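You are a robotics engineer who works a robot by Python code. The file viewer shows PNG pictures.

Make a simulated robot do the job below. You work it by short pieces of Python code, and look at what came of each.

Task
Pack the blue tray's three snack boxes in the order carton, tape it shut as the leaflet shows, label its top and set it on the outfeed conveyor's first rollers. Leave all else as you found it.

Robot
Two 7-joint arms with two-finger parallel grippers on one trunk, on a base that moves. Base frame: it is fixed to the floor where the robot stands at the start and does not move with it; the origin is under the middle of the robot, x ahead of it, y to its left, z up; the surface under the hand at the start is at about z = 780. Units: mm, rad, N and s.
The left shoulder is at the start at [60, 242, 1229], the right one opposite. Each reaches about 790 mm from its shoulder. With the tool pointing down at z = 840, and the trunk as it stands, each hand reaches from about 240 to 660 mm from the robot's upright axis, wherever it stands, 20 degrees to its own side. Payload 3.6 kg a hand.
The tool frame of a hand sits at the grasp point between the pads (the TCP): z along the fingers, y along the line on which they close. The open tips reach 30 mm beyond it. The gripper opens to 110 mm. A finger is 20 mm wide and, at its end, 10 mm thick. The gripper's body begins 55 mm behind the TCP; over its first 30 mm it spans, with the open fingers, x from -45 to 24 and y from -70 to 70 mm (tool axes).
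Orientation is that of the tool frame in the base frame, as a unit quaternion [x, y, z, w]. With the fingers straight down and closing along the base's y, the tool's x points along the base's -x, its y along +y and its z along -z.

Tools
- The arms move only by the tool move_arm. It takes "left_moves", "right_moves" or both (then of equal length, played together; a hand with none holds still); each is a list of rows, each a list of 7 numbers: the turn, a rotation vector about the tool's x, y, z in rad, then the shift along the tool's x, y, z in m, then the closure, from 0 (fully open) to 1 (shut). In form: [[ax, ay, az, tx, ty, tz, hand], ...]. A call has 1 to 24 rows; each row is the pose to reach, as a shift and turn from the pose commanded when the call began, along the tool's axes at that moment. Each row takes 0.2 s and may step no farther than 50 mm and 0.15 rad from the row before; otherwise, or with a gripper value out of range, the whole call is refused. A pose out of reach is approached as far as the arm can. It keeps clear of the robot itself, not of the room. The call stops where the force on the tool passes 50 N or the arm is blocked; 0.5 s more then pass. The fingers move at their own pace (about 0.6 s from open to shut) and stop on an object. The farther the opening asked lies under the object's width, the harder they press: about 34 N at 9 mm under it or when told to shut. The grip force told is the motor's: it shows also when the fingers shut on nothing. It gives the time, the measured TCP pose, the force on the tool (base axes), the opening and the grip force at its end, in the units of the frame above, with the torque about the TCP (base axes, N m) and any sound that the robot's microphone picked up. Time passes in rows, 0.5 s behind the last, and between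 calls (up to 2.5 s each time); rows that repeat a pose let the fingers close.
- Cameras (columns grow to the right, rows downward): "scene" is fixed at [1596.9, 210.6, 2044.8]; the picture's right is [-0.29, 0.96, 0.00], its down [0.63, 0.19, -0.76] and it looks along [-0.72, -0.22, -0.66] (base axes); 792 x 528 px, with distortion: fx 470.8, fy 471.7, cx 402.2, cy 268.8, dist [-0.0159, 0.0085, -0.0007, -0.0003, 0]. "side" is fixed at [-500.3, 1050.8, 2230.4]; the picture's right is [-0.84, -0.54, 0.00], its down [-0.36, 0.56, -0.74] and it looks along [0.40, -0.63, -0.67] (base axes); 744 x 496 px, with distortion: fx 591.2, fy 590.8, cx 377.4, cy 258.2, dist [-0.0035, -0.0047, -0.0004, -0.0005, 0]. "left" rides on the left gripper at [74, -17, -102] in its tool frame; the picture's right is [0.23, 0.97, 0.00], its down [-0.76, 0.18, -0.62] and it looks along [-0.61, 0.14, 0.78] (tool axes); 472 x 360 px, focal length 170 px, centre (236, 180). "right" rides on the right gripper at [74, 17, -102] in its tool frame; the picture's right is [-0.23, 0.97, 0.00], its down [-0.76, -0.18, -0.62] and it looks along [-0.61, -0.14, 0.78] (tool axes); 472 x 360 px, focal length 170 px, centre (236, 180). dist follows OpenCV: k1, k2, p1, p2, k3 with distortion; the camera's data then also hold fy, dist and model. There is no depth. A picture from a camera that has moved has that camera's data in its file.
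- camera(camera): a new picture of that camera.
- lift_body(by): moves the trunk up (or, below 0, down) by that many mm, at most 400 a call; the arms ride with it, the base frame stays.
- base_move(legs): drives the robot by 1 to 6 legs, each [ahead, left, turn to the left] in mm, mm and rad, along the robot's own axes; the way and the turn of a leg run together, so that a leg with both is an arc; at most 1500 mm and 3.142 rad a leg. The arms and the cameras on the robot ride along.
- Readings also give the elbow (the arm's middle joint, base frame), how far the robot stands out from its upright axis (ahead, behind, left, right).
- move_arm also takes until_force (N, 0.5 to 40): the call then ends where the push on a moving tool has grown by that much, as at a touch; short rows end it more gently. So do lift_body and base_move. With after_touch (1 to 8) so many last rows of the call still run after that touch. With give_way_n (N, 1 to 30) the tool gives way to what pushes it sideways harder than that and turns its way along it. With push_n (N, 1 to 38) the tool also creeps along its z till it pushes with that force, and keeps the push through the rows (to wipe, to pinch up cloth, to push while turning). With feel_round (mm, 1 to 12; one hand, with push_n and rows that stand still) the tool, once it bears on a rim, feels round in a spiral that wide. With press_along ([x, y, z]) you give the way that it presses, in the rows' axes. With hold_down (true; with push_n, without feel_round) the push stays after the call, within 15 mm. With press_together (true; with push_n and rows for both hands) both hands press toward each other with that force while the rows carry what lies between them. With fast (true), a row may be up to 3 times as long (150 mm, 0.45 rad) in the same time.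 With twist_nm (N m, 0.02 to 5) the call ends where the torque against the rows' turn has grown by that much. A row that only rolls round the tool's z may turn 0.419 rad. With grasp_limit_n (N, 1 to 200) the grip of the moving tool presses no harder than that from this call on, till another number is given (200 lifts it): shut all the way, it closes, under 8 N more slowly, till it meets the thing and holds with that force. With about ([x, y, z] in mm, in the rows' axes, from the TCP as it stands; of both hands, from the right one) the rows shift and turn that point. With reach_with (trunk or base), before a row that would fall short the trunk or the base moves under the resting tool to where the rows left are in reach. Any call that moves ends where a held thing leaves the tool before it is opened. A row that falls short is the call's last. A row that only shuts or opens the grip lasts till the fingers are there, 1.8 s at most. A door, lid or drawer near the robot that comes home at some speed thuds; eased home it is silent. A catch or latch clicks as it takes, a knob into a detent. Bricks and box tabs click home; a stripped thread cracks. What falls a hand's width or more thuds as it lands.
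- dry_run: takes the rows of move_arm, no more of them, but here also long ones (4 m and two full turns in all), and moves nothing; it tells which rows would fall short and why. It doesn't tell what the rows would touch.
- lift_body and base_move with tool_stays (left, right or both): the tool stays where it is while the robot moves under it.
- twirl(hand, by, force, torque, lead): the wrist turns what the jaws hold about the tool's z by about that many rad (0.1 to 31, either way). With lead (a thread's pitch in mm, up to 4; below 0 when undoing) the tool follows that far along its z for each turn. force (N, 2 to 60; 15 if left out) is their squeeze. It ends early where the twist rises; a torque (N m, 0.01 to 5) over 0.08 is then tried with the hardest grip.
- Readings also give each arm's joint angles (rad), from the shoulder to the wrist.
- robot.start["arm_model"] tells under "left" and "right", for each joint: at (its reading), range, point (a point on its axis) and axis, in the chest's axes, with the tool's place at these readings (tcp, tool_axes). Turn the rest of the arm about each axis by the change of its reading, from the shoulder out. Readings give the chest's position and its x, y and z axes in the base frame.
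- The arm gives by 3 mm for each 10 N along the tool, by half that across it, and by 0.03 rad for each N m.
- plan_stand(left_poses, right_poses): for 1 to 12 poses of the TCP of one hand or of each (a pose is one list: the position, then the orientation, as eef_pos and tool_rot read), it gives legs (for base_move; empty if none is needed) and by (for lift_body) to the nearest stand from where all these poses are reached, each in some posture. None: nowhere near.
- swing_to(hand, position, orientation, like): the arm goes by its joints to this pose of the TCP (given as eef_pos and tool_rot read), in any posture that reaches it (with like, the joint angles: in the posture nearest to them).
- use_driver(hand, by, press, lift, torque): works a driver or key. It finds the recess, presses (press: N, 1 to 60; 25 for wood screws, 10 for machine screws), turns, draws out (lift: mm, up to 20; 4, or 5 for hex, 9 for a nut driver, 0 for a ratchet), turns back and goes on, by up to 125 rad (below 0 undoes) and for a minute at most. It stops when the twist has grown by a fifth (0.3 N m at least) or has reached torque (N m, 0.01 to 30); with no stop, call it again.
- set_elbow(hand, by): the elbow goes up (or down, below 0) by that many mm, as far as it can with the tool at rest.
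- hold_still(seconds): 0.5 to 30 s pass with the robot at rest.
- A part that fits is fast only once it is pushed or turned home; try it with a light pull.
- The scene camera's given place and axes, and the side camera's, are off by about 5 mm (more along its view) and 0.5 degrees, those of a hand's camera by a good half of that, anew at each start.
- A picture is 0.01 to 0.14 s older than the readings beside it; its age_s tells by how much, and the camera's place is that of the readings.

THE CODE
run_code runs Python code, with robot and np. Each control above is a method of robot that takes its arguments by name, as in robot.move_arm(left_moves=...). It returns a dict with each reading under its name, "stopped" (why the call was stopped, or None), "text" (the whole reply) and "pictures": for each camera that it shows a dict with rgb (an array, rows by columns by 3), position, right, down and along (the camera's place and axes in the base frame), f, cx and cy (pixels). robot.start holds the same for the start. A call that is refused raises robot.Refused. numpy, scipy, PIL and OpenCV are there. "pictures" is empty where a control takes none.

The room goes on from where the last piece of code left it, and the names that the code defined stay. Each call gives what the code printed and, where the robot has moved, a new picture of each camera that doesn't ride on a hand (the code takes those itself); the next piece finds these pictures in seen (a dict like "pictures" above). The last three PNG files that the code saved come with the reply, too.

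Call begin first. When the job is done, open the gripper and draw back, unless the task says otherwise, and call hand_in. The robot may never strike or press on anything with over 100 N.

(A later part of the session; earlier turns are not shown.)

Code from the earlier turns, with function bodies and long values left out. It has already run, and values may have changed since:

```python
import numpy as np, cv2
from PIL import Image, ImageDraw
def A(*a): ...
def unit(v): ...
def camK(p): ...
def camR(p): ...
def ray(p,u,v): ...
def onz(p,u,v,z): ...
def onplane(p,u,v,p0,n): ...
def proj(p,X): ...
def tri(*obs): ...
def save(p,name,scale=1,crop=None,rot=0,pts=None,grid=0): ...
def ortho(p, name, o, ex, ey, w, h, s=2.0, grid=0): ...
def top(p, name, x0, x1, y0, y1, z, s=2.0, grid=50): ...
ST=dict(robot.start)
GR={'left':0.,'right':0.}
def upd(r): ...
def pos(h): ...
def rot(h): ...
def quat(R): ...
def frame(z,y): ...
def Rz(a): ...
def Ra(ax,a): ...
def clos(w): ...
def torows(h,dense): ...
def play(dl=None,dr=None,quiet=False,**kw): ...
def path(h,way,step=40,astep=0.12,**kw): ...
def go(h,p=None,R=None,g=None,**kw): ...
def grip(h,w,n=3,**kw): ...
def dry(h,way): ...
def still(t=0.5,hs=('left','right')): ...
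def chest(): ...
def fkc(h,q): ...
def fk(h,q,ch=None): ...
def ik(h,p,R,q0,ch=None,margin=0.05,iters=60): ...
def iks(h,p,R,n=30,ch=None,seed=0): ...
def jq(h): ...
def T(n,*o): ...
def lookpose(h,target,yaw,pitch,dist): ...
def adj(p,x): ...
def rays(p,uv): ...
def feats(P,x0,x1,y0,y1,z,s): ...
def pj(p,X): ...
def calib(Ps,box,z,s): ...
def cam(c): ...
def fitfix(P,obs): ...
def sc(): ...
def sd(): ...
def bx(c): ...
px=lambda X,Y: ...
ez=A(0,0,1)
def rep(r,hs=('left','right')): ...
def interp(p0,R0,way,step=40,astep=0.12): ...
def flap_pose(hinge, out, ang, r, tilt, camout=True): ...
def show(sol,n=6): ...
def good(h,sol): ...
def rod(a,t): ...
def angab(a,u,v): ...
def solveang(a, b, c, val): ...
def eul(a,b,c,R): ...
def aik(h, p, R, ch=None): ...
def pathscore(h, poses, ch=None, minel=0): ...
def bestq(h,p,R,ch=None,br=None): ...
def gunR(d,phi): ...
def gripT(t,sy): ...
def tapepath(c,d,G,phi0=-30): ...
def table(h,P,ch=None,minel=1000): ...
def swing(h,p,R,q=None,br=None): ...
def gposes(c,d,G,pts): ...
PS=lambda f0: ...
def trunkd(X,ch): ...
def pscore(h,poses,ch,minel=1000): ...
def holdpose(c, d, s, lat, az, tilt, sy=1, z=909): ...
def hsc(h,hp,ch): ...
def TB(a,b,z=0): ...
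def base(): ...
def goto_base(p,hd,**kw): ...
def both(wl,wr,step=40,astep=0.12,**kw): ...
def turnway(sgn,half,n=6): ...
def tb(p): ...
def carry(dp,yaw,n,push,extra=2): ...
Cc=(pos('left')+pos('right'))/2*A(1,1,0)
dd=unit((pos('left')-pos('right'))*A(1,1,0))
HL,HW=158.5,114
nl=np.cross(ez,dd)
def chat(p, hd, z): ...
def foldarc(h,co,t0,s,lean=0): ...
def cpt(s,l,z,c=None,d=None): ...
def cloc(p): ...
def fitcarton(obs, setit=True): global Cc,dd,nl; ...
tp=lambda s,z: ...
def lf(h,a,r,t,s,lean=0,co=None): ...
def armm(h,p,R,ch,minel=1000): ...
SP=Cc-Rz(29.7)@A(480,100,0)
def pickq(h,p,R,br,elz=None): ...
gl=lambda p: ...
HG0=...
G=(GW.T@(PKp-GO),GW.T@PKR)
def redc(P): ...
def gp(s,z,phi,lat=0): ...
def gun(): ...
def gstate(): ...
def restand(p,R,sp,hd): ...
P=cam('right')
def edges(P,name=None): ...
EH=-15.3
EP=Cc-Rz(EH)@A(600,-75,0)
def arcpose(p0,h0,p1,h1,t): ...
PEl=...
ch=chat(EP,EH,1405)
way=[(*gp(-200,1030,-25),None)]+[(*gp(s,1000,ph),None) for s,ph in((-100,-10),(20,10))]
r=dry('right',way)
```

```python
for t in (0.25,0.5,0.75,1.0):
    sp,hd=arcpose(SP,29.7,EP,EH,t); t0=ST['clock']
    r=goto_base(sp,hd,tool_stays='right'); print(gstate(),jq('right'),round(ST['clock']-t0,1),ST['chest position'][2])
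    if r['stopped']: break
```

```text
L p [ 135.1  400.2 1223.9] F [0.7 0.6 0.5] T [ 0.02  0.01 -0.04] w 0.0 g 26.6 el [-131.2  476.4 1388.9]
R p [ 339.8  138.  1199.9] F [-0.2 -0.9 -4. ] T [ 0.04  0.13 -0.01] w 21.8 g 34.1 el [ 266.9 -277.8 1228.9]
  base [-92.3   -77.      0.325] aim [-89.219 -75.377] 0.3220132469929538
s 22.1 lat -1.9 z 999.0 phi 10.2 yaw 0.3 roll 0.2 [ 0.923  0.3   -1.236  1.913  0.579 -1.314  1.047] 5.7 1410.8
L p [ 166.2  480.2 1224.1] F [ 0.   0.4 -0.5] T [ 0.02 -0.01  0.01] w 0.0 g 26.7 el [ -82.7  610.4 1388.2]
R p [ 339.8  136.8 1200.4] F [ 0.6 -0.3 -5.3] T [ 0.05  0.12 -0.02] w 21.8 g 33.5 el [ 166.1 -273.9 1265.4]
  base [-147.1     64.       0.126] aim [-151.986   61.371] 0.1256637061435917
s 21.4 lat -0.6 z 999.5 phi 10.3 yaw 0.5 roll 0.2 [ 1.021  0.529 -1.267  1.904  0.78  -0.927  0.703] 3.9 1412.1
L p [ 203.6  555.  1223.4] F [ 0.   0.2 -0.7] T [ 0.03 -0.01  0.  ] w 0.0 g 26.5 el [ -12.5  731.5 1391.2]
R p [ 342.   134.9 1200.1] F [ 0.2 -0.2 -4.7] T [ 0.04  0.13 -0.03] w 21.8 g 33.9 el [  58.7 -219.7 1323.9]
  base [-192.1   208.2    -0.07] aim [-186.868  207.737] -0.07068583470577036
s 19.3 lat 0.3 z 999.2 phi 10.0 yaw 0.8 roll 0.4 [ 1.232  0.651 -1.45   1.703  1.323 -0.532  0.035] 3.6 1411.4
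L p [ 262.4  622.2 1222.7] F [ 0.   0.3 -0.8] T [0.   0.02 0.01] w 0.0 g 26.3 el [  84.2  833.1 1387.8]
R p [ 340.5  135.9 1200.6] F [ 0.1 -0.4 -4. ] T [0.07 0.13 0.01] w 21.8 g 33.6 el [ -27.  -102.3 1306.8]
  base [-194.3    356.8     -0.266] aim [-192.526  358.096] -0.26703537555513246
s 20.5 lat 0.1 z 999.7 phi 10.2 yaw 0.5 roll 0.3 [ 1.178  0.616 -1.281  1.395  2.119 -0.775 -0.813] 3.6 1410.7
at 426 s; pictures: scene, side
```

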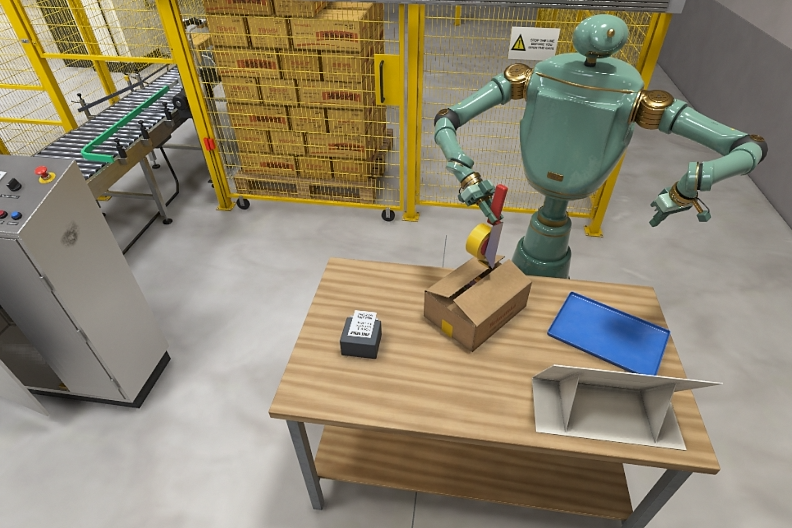

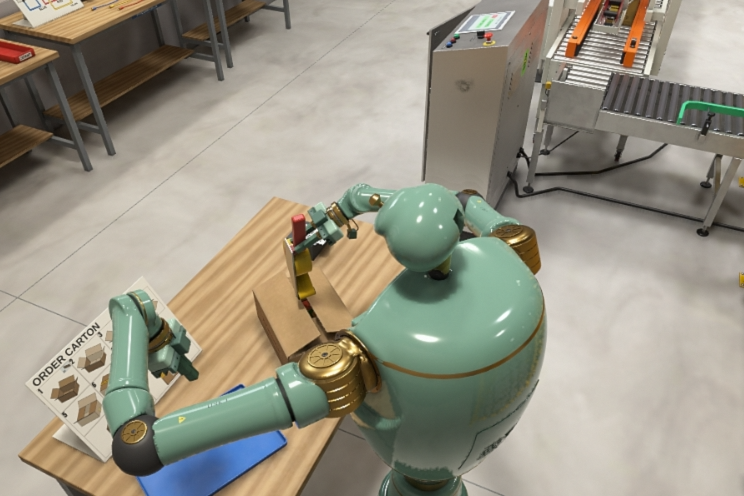

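```python
r=dry('right',[(*gp(*a),None) for a in PEl+[(175,845,10),(230,900,10),(230,1000,10)]])
for az,tl in ((-90,25),(-45,30),(-30,35)):
    for sy in(1,-1):
        for s in(70,110):
            hp=holdpose(Cc,dd,s,-85,az,tl,sy,z=912); print(az,tl,sy,s,(hp[1][:,0]@dd).round(2),(hp[1][:,0]@nl).round(2),table('left',[hp]))
print(jq('left'))
```

```text
dry: every row is in reach
-90 25 1 70 -0.0 0.91  [-0.9 -0.9]
-90 25 1 110 -0.0 0.91  [-0.9 -0.9]
-90 25 -1 70 0.0 -0.91  [-0.9 -0.9]
-90 25 -1 110 0.0 -0.91  [-0.9 -0.9]
-45 30 1 70 -0.61 0.61  [ 0.4  0.6]
-45 30 1 110 -0.61 0.61  [ 0.3  0.7]
-45 30 -1 70 0.61 -0.61  [ 0.6  0.6]
-45 30 -1 110 0.61 -0.61  [ 0.7  0.5]
-30 35 1 70 -0.71 0.41  [ 0.4  0.6]
-30 35 1 110 -0.71 0.41  [ 0.6  0.4]
-30 35 -1 70 0.71 -0.41  [ 0.6  0.3]
-30 35 -1 110 0.71 -0.41  [ 0.8  0.4]
[ 1.318  1.288 -1.265  1.785 -2.     2.082  0.707]
at 428 s; pictures: scene, side
```

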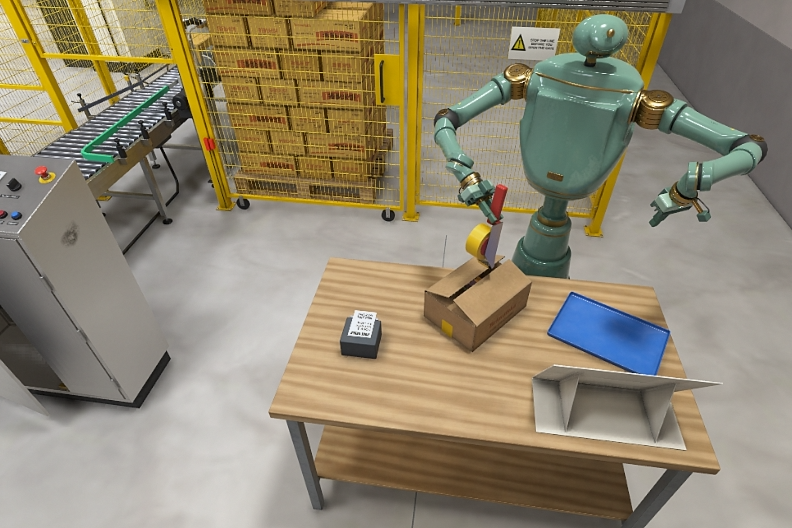

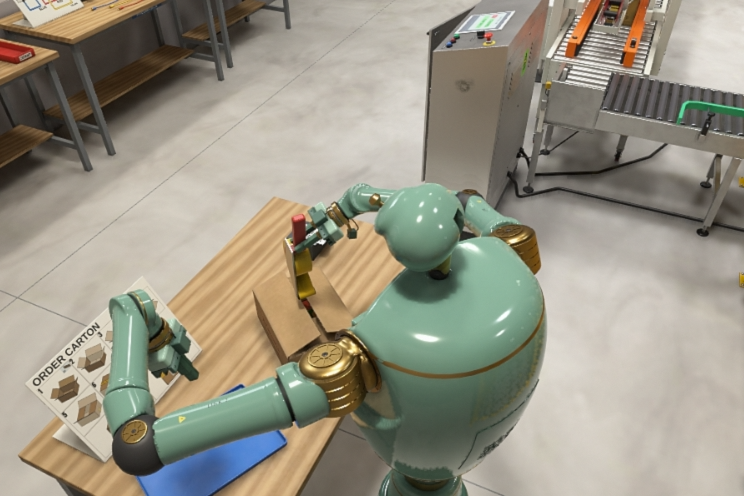

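```python
for t in (0.66,0.33,0.0):
    sp,hd=arcpose(SP,29.7,EP,EH,t)
    r=goto_base(sp,hd,tool_stays='right')
    if r['stopped']: break
path('right',[(*gp(s,z,ph),None) for s,z,ph in((-100,1000,-10),(-200,1010,-25))])
r=upd(robot.lift_body(by=1282-ST['chest position'][2],tool_stays='right')); rep(r); print(gstate(),ST['chest position'],jq('right'))
hp=holdpose(Cc,dd,70,0,0,38,-1,z=912)
r=dry('left',[(hp[0]+ez*130+dd*20,hp[1],clos(80)),(hp[0],hp[1],None)])
```

```text
L p [ 192.7  530.6 1223.7] F [ 0.  -0.2 -0.1] T [-0.03 -0.06 -0.03] w 0.0 g 26.6 el [ -35.4  689.9 1387. ]
R p [ 339.2  136.5 1200.5] F [ 0.   0.3 -4.5] T [ 0.03  0.13 -0.02] w 21.8 g 33.9 el [  97.9 -248.8 1302.5]
  base [-177.1    156.1      0.002] aim [-177.631  154.286] -6.200655107570901e-17
L p [ 148.7  425.1 1224.6] F [-1.1 -0.3 -0.4] T [-0.01 -0.01 -0.04] w 0.0 g 26.5 el [-112.2  517.9 1390.8]
R p [ 339.7  137.8 1200.1] F [-0.6 -0.2 -4.1] T [ 0.01  0.12 -0.02] w 21.8 g 34.2 el [ 238.3 -278.5 1240.1]
  base [-110.4    -31.1      0.255] aim [-112.212  -32.994] 0.2591813939211579
L p [ 130.2  308.2 1224.4] F [ 0.5 -0.6  0. ] T [0.02 0.   0.  ] w 0.0 g 26.6 el [-148.   330.7 1389. ]
R p [ 339.5  135.9 1200.7] F [ 0.2 -1.2 -3.9] T [ 0.04  0.12 -0.01] w 21.8 g 33.7 el [ 336.1 -258.6 1209.9]
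  base [  -2.2  -197.9     0.52] aim [  -0.979 -197.253] 0.5183627878423158
R p [ 631.3  -35.1 1177. ] F [ 0.1  0.1 -4.2] T [-0.08 -0.02 -0.03] w 21.8 g 34.1 el [ 422.5 -441.3 1283.2]
L p [ 130.3  308.8 1095.8] F [-0.6  1.1 -0.5] T [-0.02  0.03 -0.01] w 0.0 g 26.5 el [-143.9  336.9 1250.1]
R p [ 632.   -35.1 1176.6] F [-0.7 -0.4 -4.9] T [-0.02 -0.06  0.01] w 21.8 g 34.1 el [ 459.9 -454.9 1211.6]
s -201.0 lat -0.5 z 1008.6 phi -24.8 yaw -0.2 roll -0.1 [22.5, -187.8, 1283.0] [ 1.286  0.803 -1.094  1.583  1.623 -0.789  0.592]
dry: every row is in reach
at 449 s; pictures: scene, side
```

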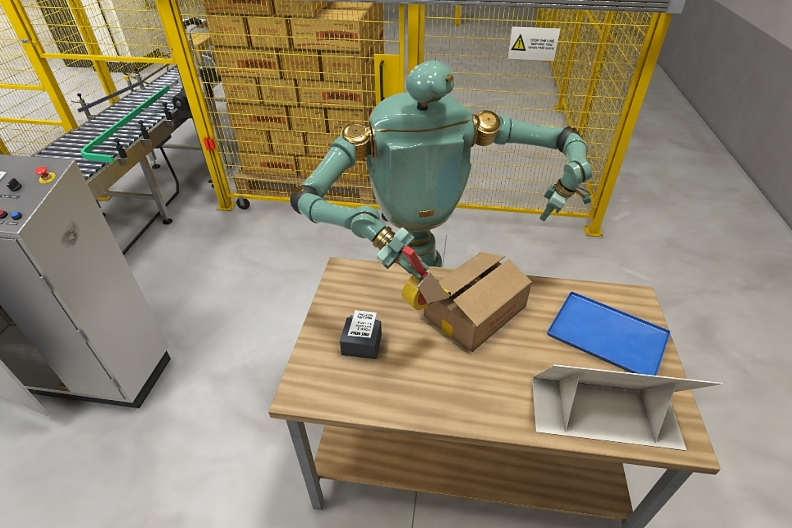

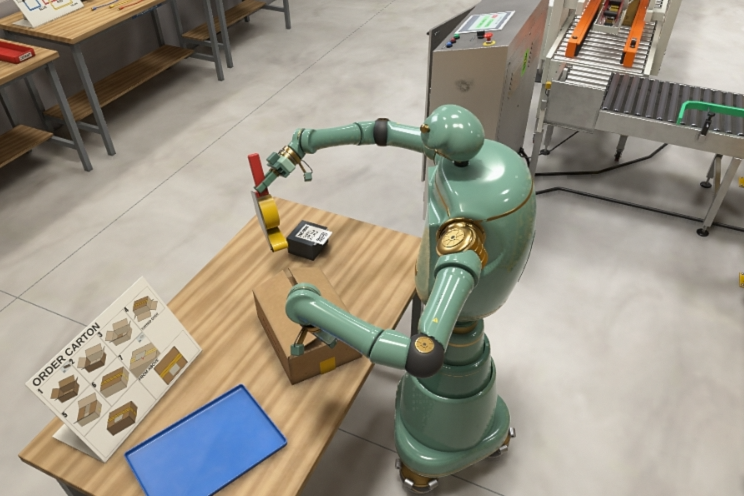

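```python
hv=holdpose(Cc,dd,130,0,0,15,-1,z=1060)
go('left',hv[0],hv[1],clos(84)); V1=cam('left')
path('left',[(hp[0]+ez*70,hp[1],None)])
r=go('left',hp[0]+ez*8,hp[1],step=10,until_force=16)
dn=[float(x) for x in rot('left').T@-ez]
r=upd(robot.move_arm(left_moves=[[0,0,0,0,0,0,GR['left']]]*8,push_n=22,press_along=dn,hold_down=True)); rep(r,'left')
print(cloc(pos('left')+30*rot('left')[:,2]))
V2=cam('left')
save(V1,'a.png',2.5,grid=20); save(V2,'b.png',2.5,grid=20); save(cam('scene'),'c.png',6,(380,220,560,370),grid=10)
```

```text
L p [ 248.8  194.5 1088.8] F [0.8 0.2 0.3] T [ 0.01  0.05 -0.01] w 84.0 g 0.0 el [ -49.8  329.6 1186.9]
L p [ 290.7  174.5 1005.3] F [ 1.5 -0.3  0.3] T [-0.01  0.01 -0.01] w 84.0 g 0.0 el [ -88.4  295.  1108.4]
L p [289.2 170.5 945.2] F [-0.4  0.2  4.9] T [-0.05  0.   -0.03] w 84.0 g 0.1 el [ -97.6  272.6 1080.3]
L p [289.4 172.6 939.1] F [-0.6  2.4 21.4] T [-0.47  0.05 -0.09] w 83.4 g 0.2 el [-102.   270.1 1080.6]
[ 70.472  -0.201 915.733]
at 461 s; pictures: scene, side, a.png, b.png, c.png
```

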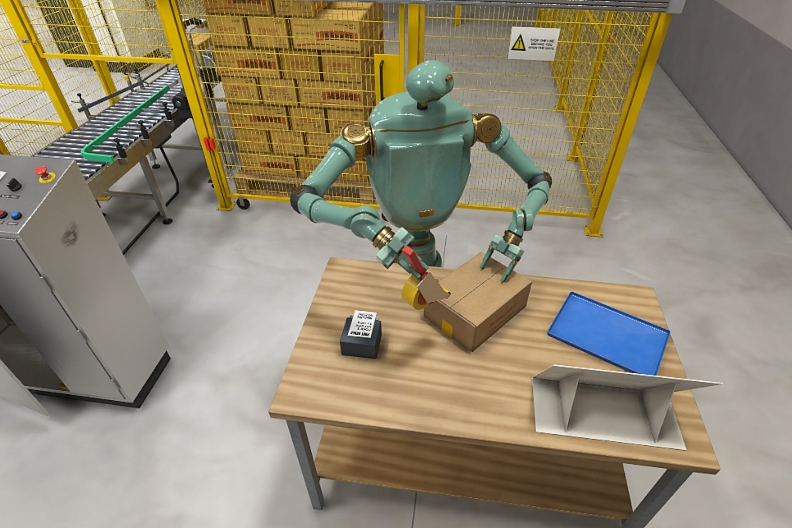

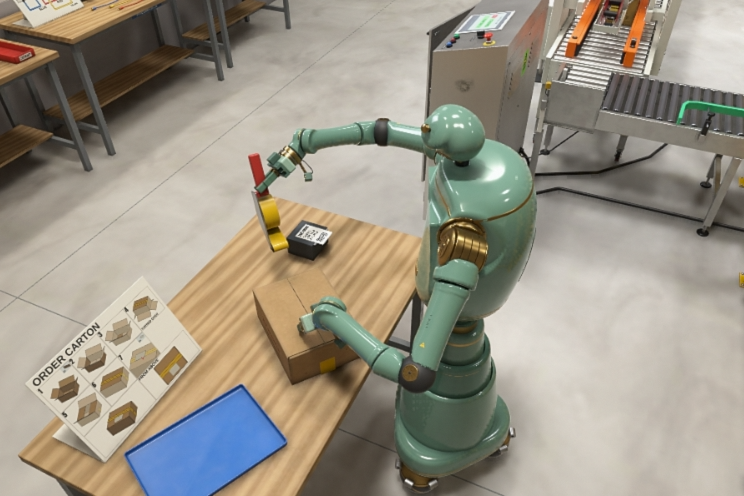

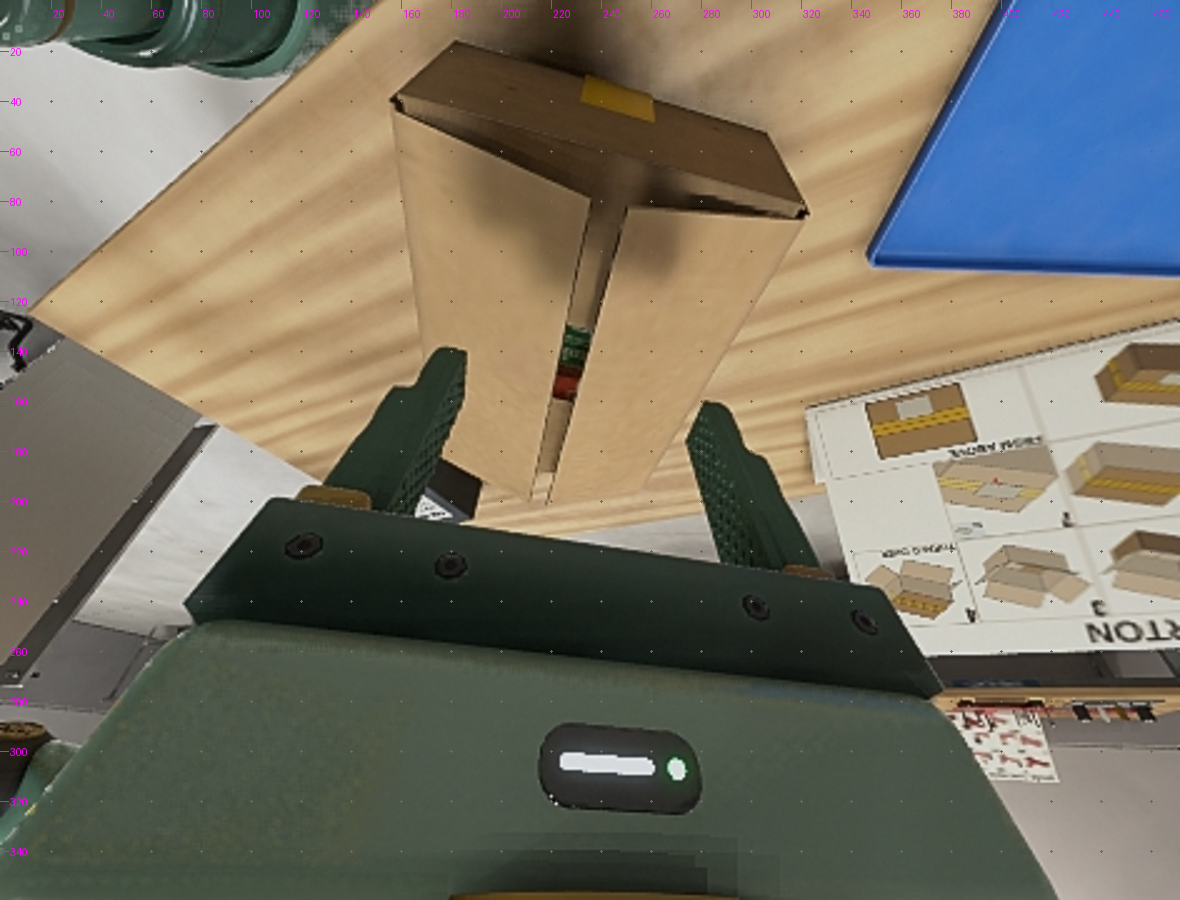

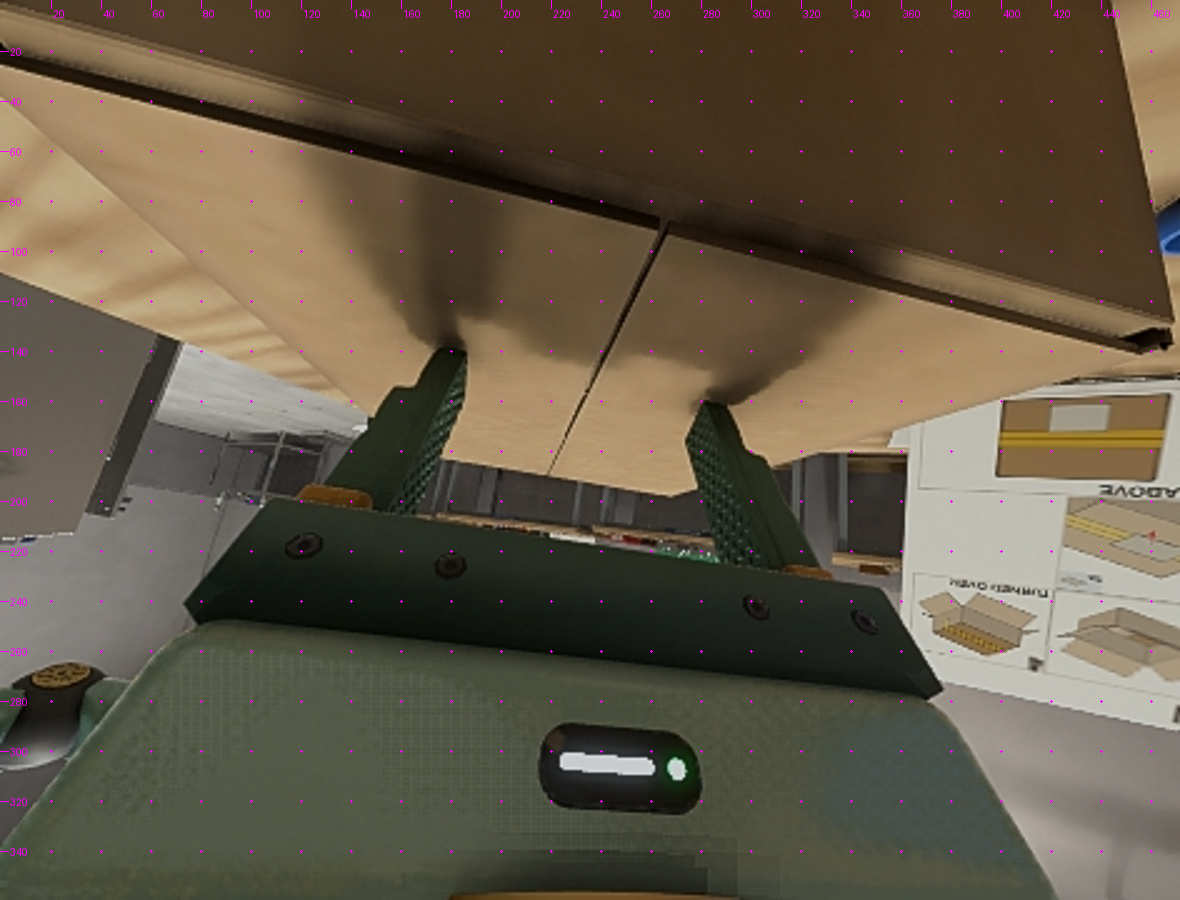

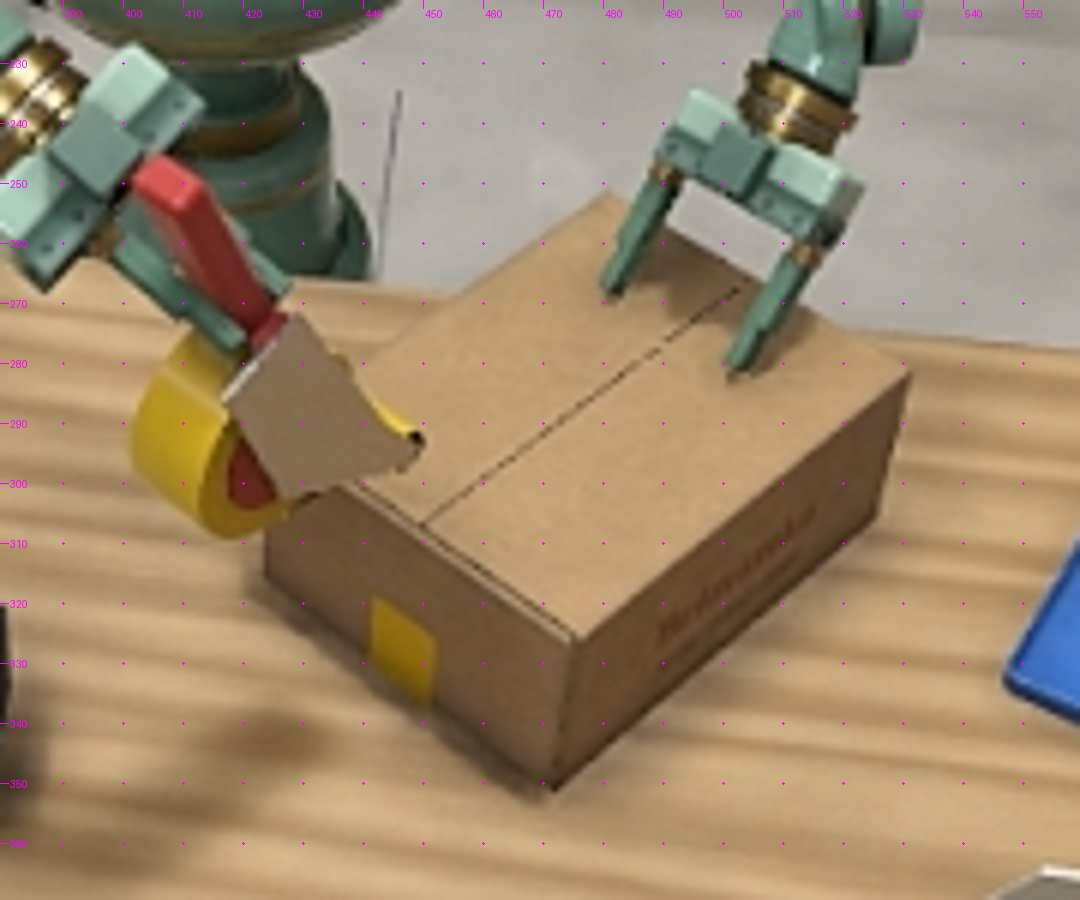

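```python
for P,uv in ((V2,(265.3,90.5)),(V2,(250,122)),(V2,(234,156)),(V2,(219,188.5))): print('seam',cloc(onz(P,*uv,910)))
print('V1 bottom corners',cloc(onz(V1,181.5,15.5,780)),cloc(onz(V1,306,52,780)),'rim',cloc(onz(V1,155.5,38.5,906)),cloc(onz(V1,322,83.5,906)),'gap far',cloc(onz(V1,215,200,955)),'gap near',cloc(onz(V1,243,80.3,955)))
print('bottom tape',cloc(onplane(V1,231.5,40.5,cpt(HL,0,0),dd)),cloc(onplane(V1,261,48.3,cpt(HL,0,0),dd)))
P=cam('scene'); print('scene seam far',cloc(onz(P,450,306.7,910)),'near',cloc(onz(P,503.5,267,910)),'tape',cloc(onplane(P,441.3,319,cpt(-HL,0,0),dd)),cloc(onplane(P,452.3,326,cpt(-HL,0,0),dd)))
S_way=[(-200,930,-40),(-190,848,-42),(-170,848,-42),(-170,922,-42),(-150,922,-33),(-125,922,-23),(-95,922,-13),(-50,922,-3),(20,922,10)]
r=dry('right',[(*gp(*a),None) for a in S_way])
```

```text
seam [157.74    1.259 910.   ]
seam [131.638   1.17  910.   ]
seam [ 72.29    0.525 910.   ]
seam [-126.719   -2.202  910.   ]
V1 bottom corners [155.538 111.288 780.   ] [ 157.586 -115.575  780.   ] rim [156.011 112.869 906.   ] [ 157.874 -114.11   906.   ] gap far [-136.323   -2.794  955.   ] gap near [155.832  -0.242 955.   ]
bottom tape [158.5    21.954 841.043] [158.5   -25.447 836.673]
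scene seam far [-149.684   -3.726  910.   ] near [141.803  -1.923 910.   ] tape [-158.5     22.49   835.585] [-158.5    -28.421  840.888]
dry: every row is in reach
at 463 s; pictures: scene, side
```

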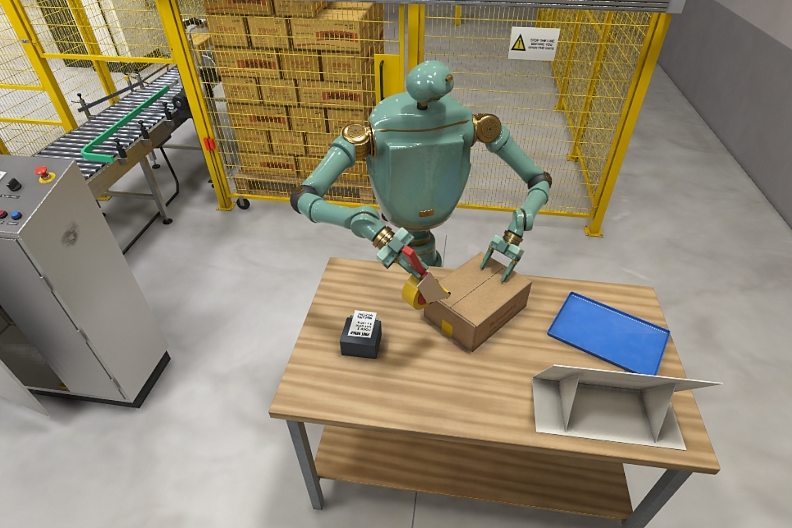

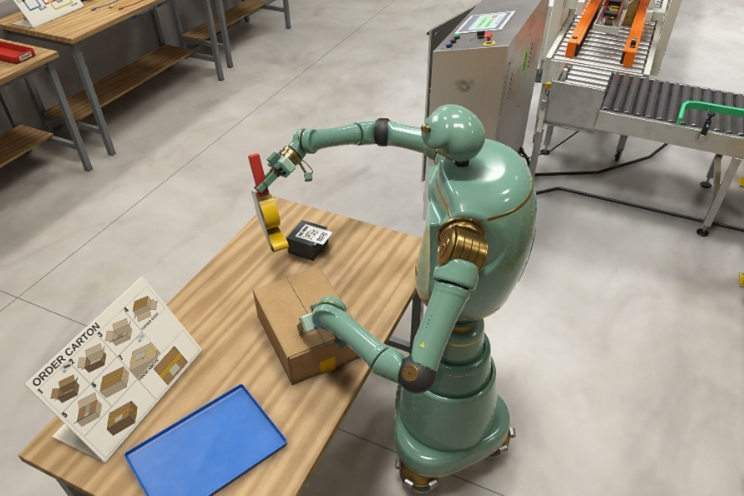

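```python
Cc=cpt(-1,-1.1,0); dd=Rz(0.55)@dd; nl=np.cross(ez,dd)
def F(h='right',r=None):
    f=A(ST[h+'_contact_force'])+(A(0,0,4.3) if h=='right' else 0); return A(f@dd,f@nl,f[2]).round(1)
def info(t=0.6):
    r=upd(robot.hold_still(seconds=t)); tq=A(r['right_ft_torque'])
    print(gstate(),'| F',F(),'Tn %.2f'%(tq@nl),'w',r['right_grip_width'],'| L',cloc(pos('left')+30*rot('left')[:,2]).round(1),F('left'),[l for l in r['text'].split('\n') if 'sound' in l or 'heard' in l])
def gmove(pts,step=10,astep=0.04,**kw):
    # interpolate in the roller's own coordinates
    o,R=gun(); l=cloc(o); cur=A(l[0],l[2],np.degrees(np.arctan2(-R[:,0]@dd,-R[2,0])),l[1]); dense=[]
    for p in pts:
        p=A(list(p)+[0]*(4-len(p))); n=max(1,int(np.ceil(max(np.hypot(*(p-cur)[:2])/step,abs(np.radians(p[2]-cur[2]))/astep))))
        for i in range(1,n+1): dense.append((*gp(*(cur+(p-cur)*i/n)),None))
        cur=p
    return play(dr=dense,**kw)
gmove([(-205,940,-40),(-195,850,-42),(-182,850,-42)],step=20,astep=0.08); info()
save(cam('scene'),'a.png',8,(370,250,510,370),grid=10)
r=gmove([(-164,850,-42)],step=2,until_force=3); info()
save(cam('scene'),'b.png',8,(370,250,510,370),grid=10)
```

```text
R p [656.4 -46.7 977.6] F [ 0.  -0.4 -3.7] T [-0.12 -0.15 -0.01] w 21.8 g 34.1 el [ 414.9 -406.9 1102.7]
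s -181.3 lat 1.2 z 850.8 phi -42.3 yaw 0.1 roll -0.0 | F [-0.5 -0.3  0.5] Tn 0.18 w 21.8 | L [ 71.5   0.2 915.7] [-0.6 -1.5 21.6] []
R p [649.  -40.9 977.9] F [ 1.3 -0.1 -4.3] T [-0.22 -0.23  0.01] w 21.8 g 34.4 el [ 413.4 -408.3 1099.6]
  > heard: rip
  > stopped in row 7 (right hand): the force on the tool changed by as much as was asked; the commanded pose now lies on the row's line, as far along as the tool got
s -173.9 lat -0.2 z 848.0 phi -41.8 yaw 0.1 roll -0.1 | F [-2.7 -0.4  0.4] Tn 0.44 w 21.8 | L [ 71.4   0.2 915.7] [ 1.4 -0.1 21.6] []
at 471 s; pictures: scene, side, a.png, b.png
```

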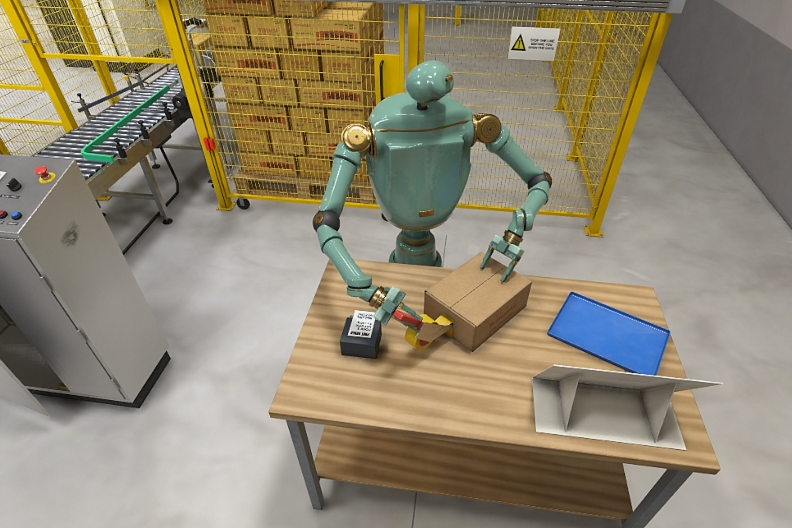

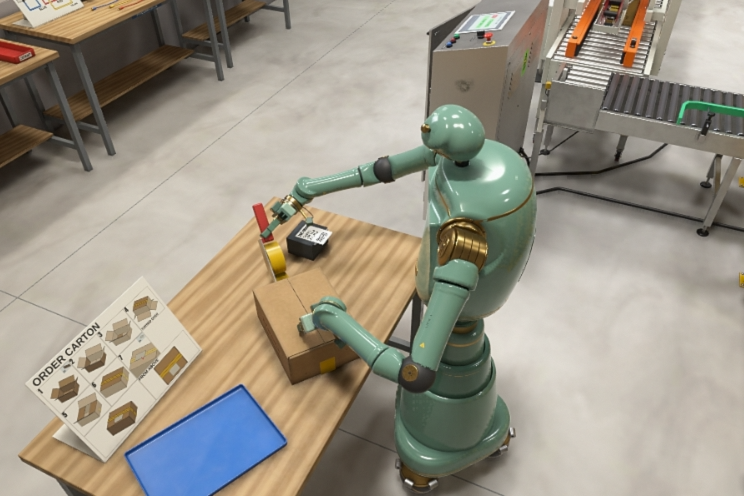

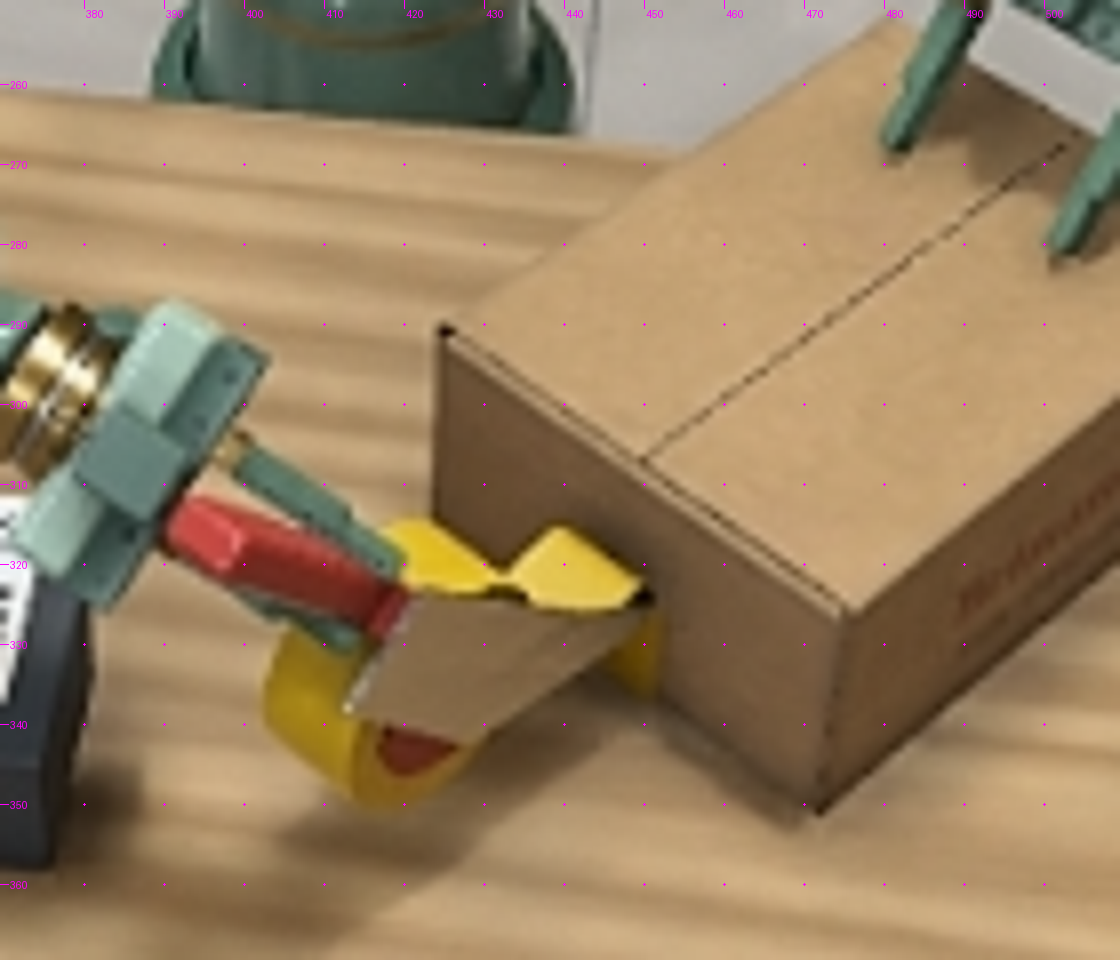

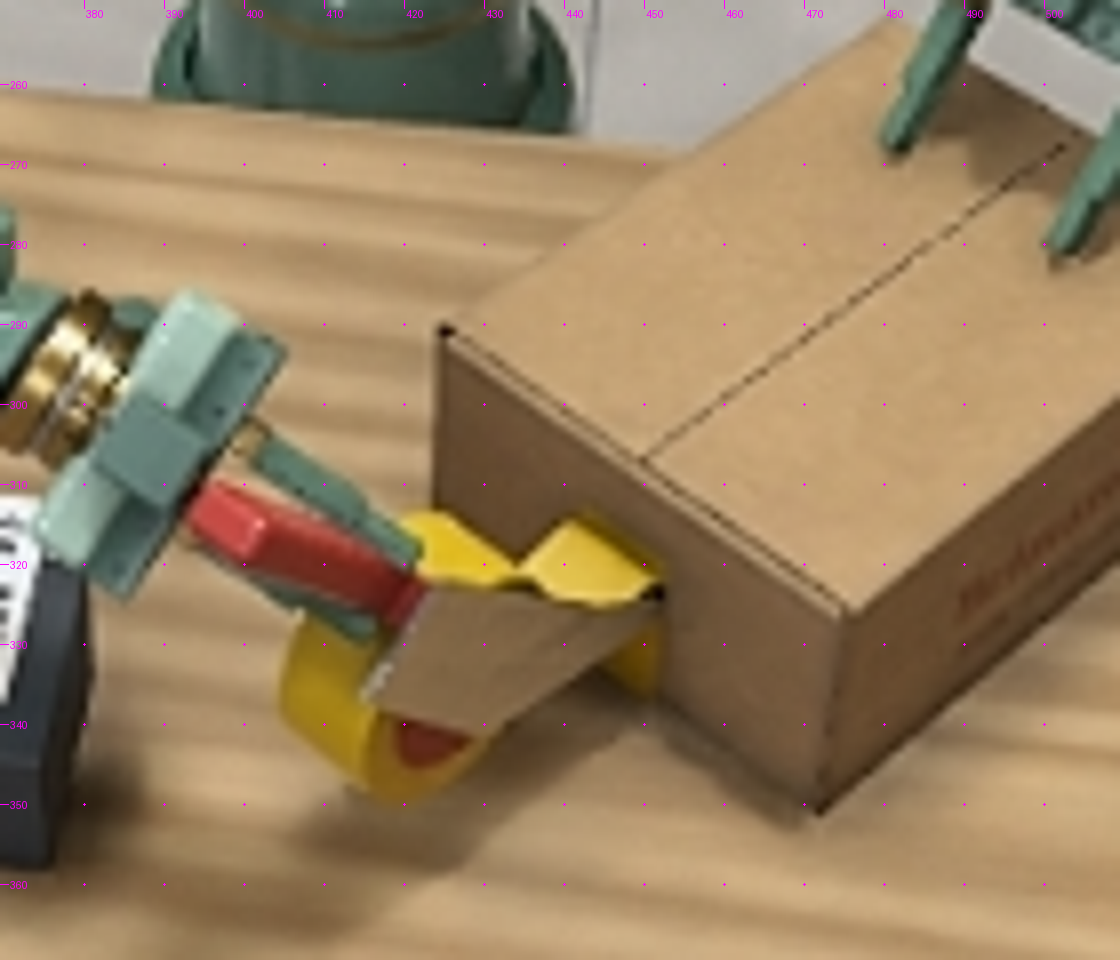

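```python
def groll(ds,dz,dphi,press,N,n,lat=True,still0=0,**kw):
    # roll the roller by (ds,dz) while pressing along 'press' (s,z) with N newtons
    o,R=gun(); l=cloc(o); ph=np.degrees(np.arctan2(-R[:,0]@dd,-R[2,0])); dense=[(pos('right'),rot('right'),None)]*still0
    for i in range(1,n+1):
        k=i/n; p,Q=gp(l[0]+ds*k,l[2]+dz*k,ph+dphi*k,l[1]*(1-k*0.7 if lat else 1)); dense.append((p,Q,None))
    pa=rot('right').T@unit(dd*press[0]+ez*press[1])
    r=play(dr=dense,quiet=True,push_n=N,press_along=[float(x) for x in pa],**kw)
    ex_=[l for l in r['text'].split('\n') if not(l.startswith(('left','right','clock','trunk','robot x','stands','chest')))]
    print('  ->',gstate(),'| F',F(),'Tn %.2f'%(A(r['right_ft_torque'])@nl),'w',r['right_grip_width'],'| L',F('left'),ex_)
    return r
groll(0,0,0,(1,0),7,6); info()
groll(0,25,0,(1,0),7,12); info()
save(cam('scene'),'a.png',10,(400,285,480,355),grid=10); edges(cam('right'),'b.png')
```

```text
-> s -173.6 lat -1.3 z 847.5 phi -41.0 yaw 0.3 roll -0.1 | F [-5.5 -0.   0.1] Tn 0.80 w 21.8 | L [ 1.3 -1.9 21.6] []
s -173.4 lat -0.7 z 847.2 phi -41.0 yaw 0.2 roll 0.1 | F [-5.4 -0.9  1.6] Tn 0.82 w 21.8 | L [ 71.5   0.  915.7] [ 2.4 -0.9 21.6] []
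  -> s -173.7 lat 0.8 z 871.9 phi -40.3 yaw -0.1 roll 0.2 | F [-6.4 -0.5  0.1] Tn 1.10 w 21.9 | L [ 1.8 -0.2 21.5] ['heard: rip']
s -173.7 lat 0.3 z 871.9 phi -40.3 yaw 0.0 roll 0.1 | F [-6.1  0.1 -0.6] Tn 1.10 w 21.9 | L [ 71.5   0.1 915.6] [ 2.2 -0.5 21.4] []
at 478 s; pictures: scene, side, a.png, b.png
```

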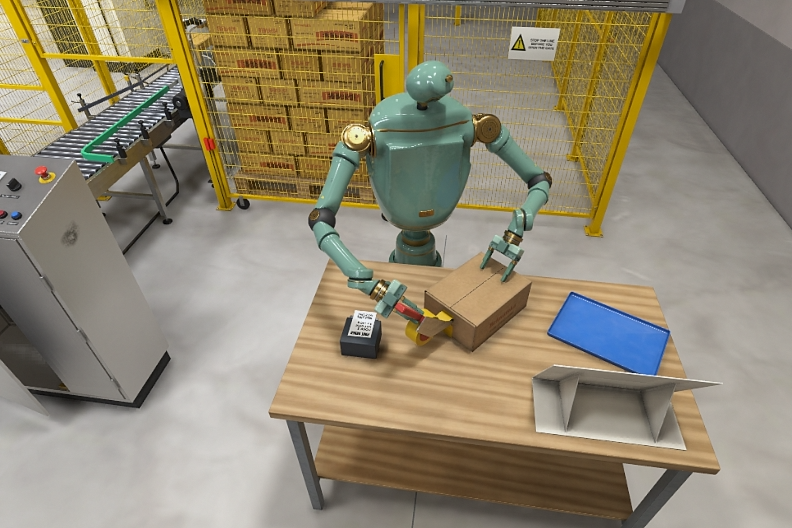

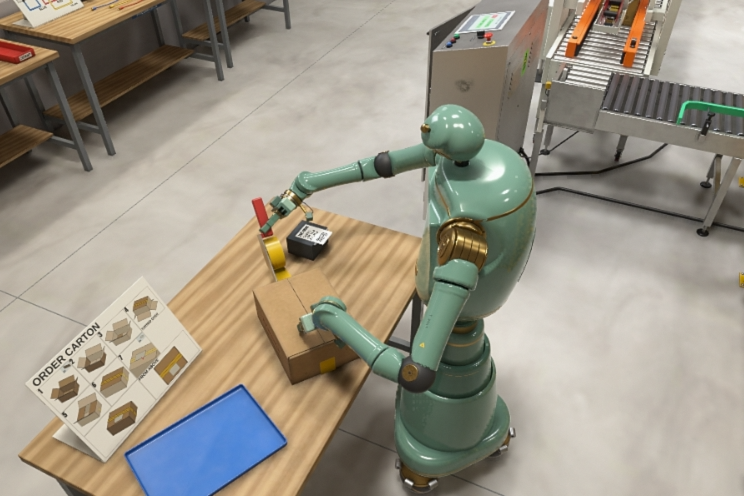

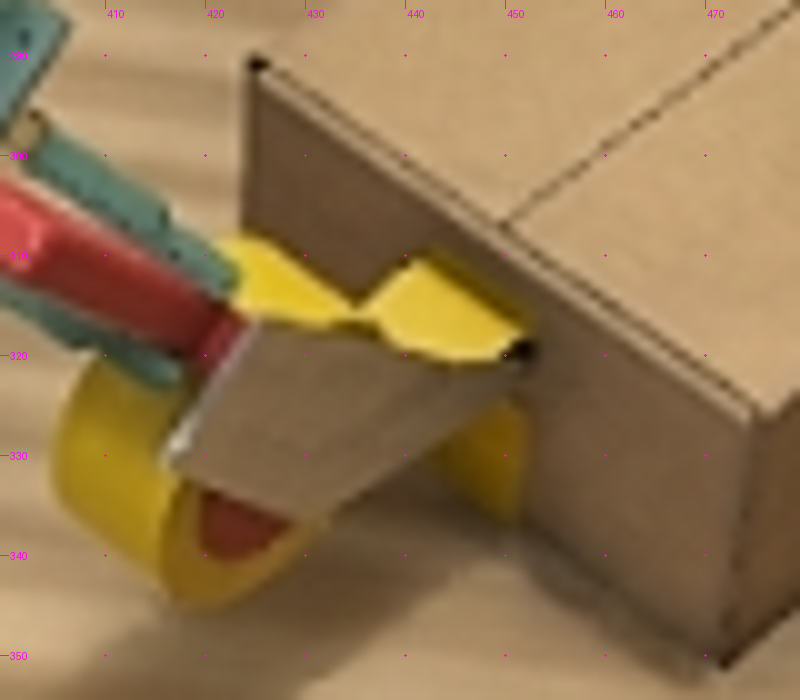

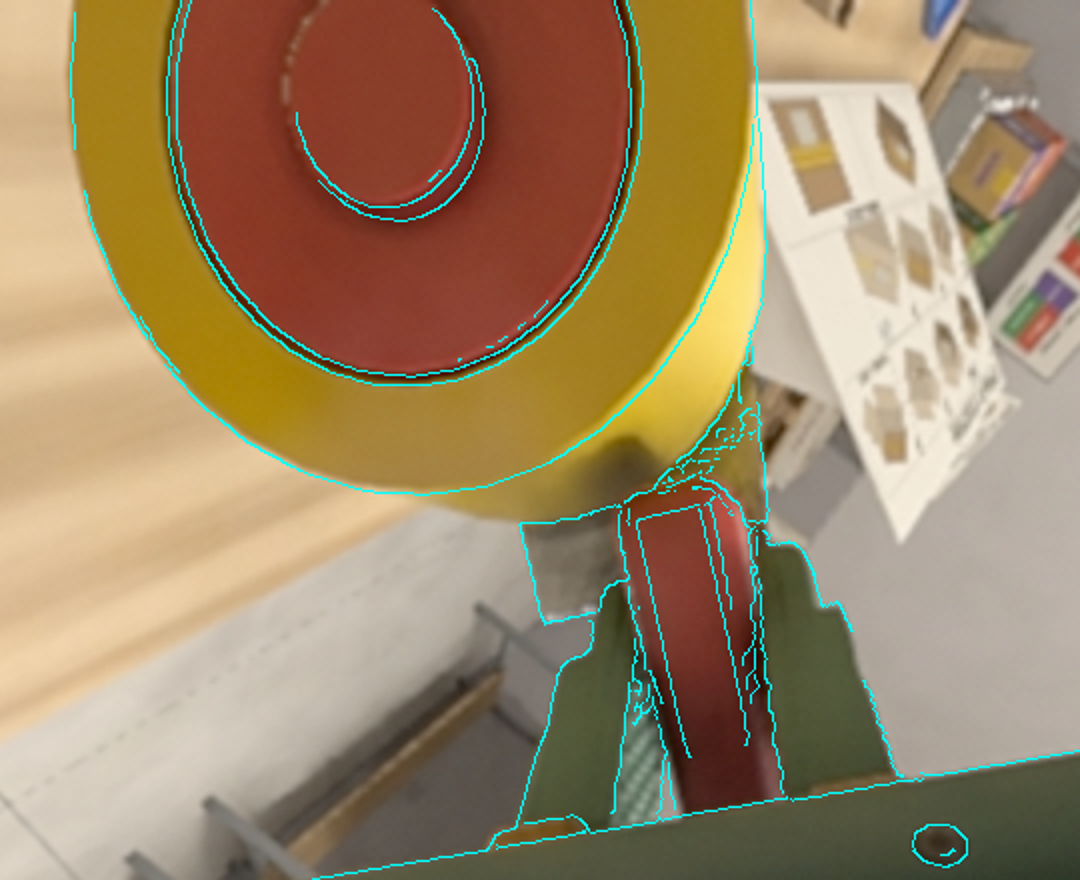

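```python
groll(0,31,0,(1,0),7,12)
groll(4,11,0,(0.92,-0.38),7,6)
groll(10,7,1,(0.5,-0.87),7,6); info()
save(cam('scene'),'a.png',10,(400,275,480,355),grid=10)
```

```text
-> s -172.5 lat 0.7 z 902.4 phi -40.4 yaw -0.1 roll 0.0 | F [-5.7 -0.3 -0.8] Tn 1.02 w 21.9 | L [ 1.6  0.1 21.8] ['heard: rip']
  -> s -159.3 lat 0.4 z 918.7 phi -42.4 yaw -0.2 roll 0.1 | F [-0.3 -1.1  1.4] Tn 0.01 w 21.8 | L [-0.3 -0.7 20.8] ['heard: rip']
  -> s -144.9 lat 1.6 z 919.5 phi -41.9 yaw -0.2 roll -0.3 | F [ 0.4 -1.1  2.5] Tn -0.20 w 21.8 | L [ 0.5 -0.7 22.1] []
s -144.9 lat 1.6 z 919.5 phi -41.9 yaw -0.2 roll -0.3 | F [ 0.2 -0.2  2.2] Tn -0.22 w 21.8 | L [ 71.4   0.2 915.8] [ 0.1 -0.4 20.5] []
at 486 s; pictures: scene, side, a.png
```

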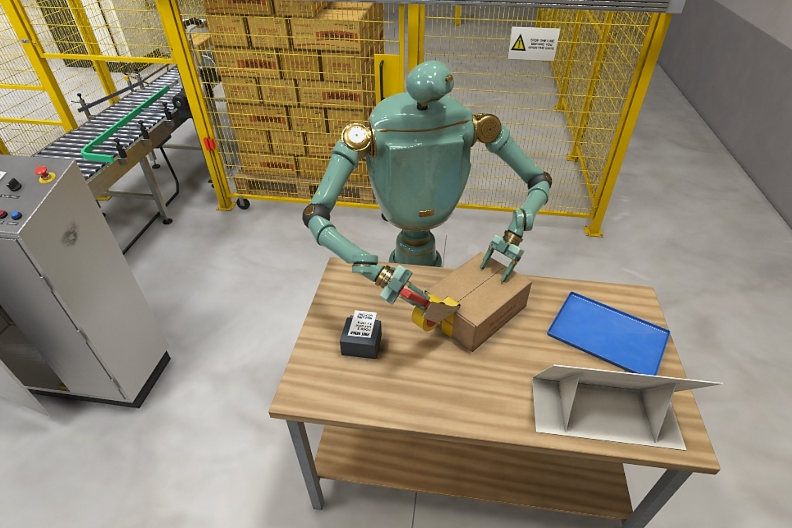

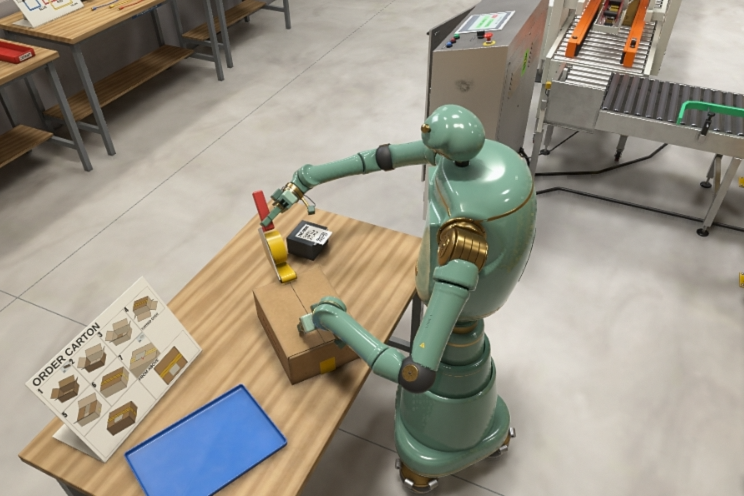

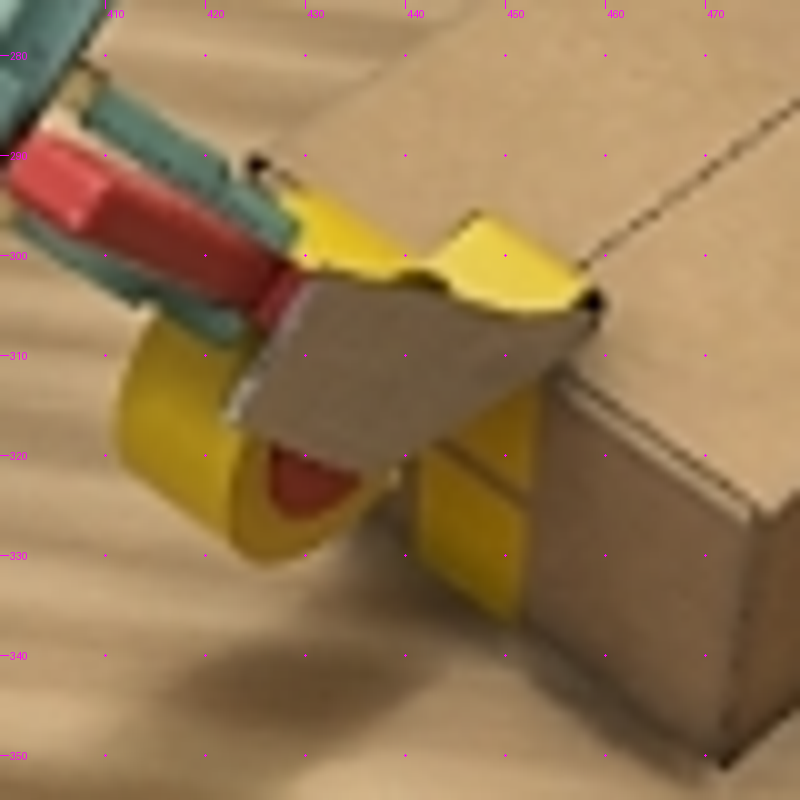

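```python
groll(2,0,18,(0,-1),8,14)
groll(40,0,10,(0,-1),8,14); info()
save(cam('scene'),'a.png',8,(400,250,520,355),grid=10); save(cam('left'),'b.png',4,(130,100,350,230))
```

```text
-> s -137.5 lat -4.0 z 908.1 phi -26.2 yaw 0.4 roll -0.9 | F [-1.7  0.6 12.5] Tn -1.26 w 24.0 | L [-0.4 -3.  20. ] ['heard: rip']
  -> s -97.8 lat -0.6 z 909.2 phi -16.0 yaw -0.1 roll -0.0 | F [-1.2 -0.3 16. ] Tn -1.23 w 24.2 | L [ 0.8 -2.6 22. ] ['heard: rip, rip']
s -98.1 lat -0.9 z 909.1 phi -15.8 yaw 0.0 roll -0.1 | F [-2.2  0.4 15.5] Tn -1.20 w 24.2 | L [ 71.6   0.2 915.6] [-0.6 -3.2 22.4] []
at 496 s; pictures: scene, side, a.png, b.png
```

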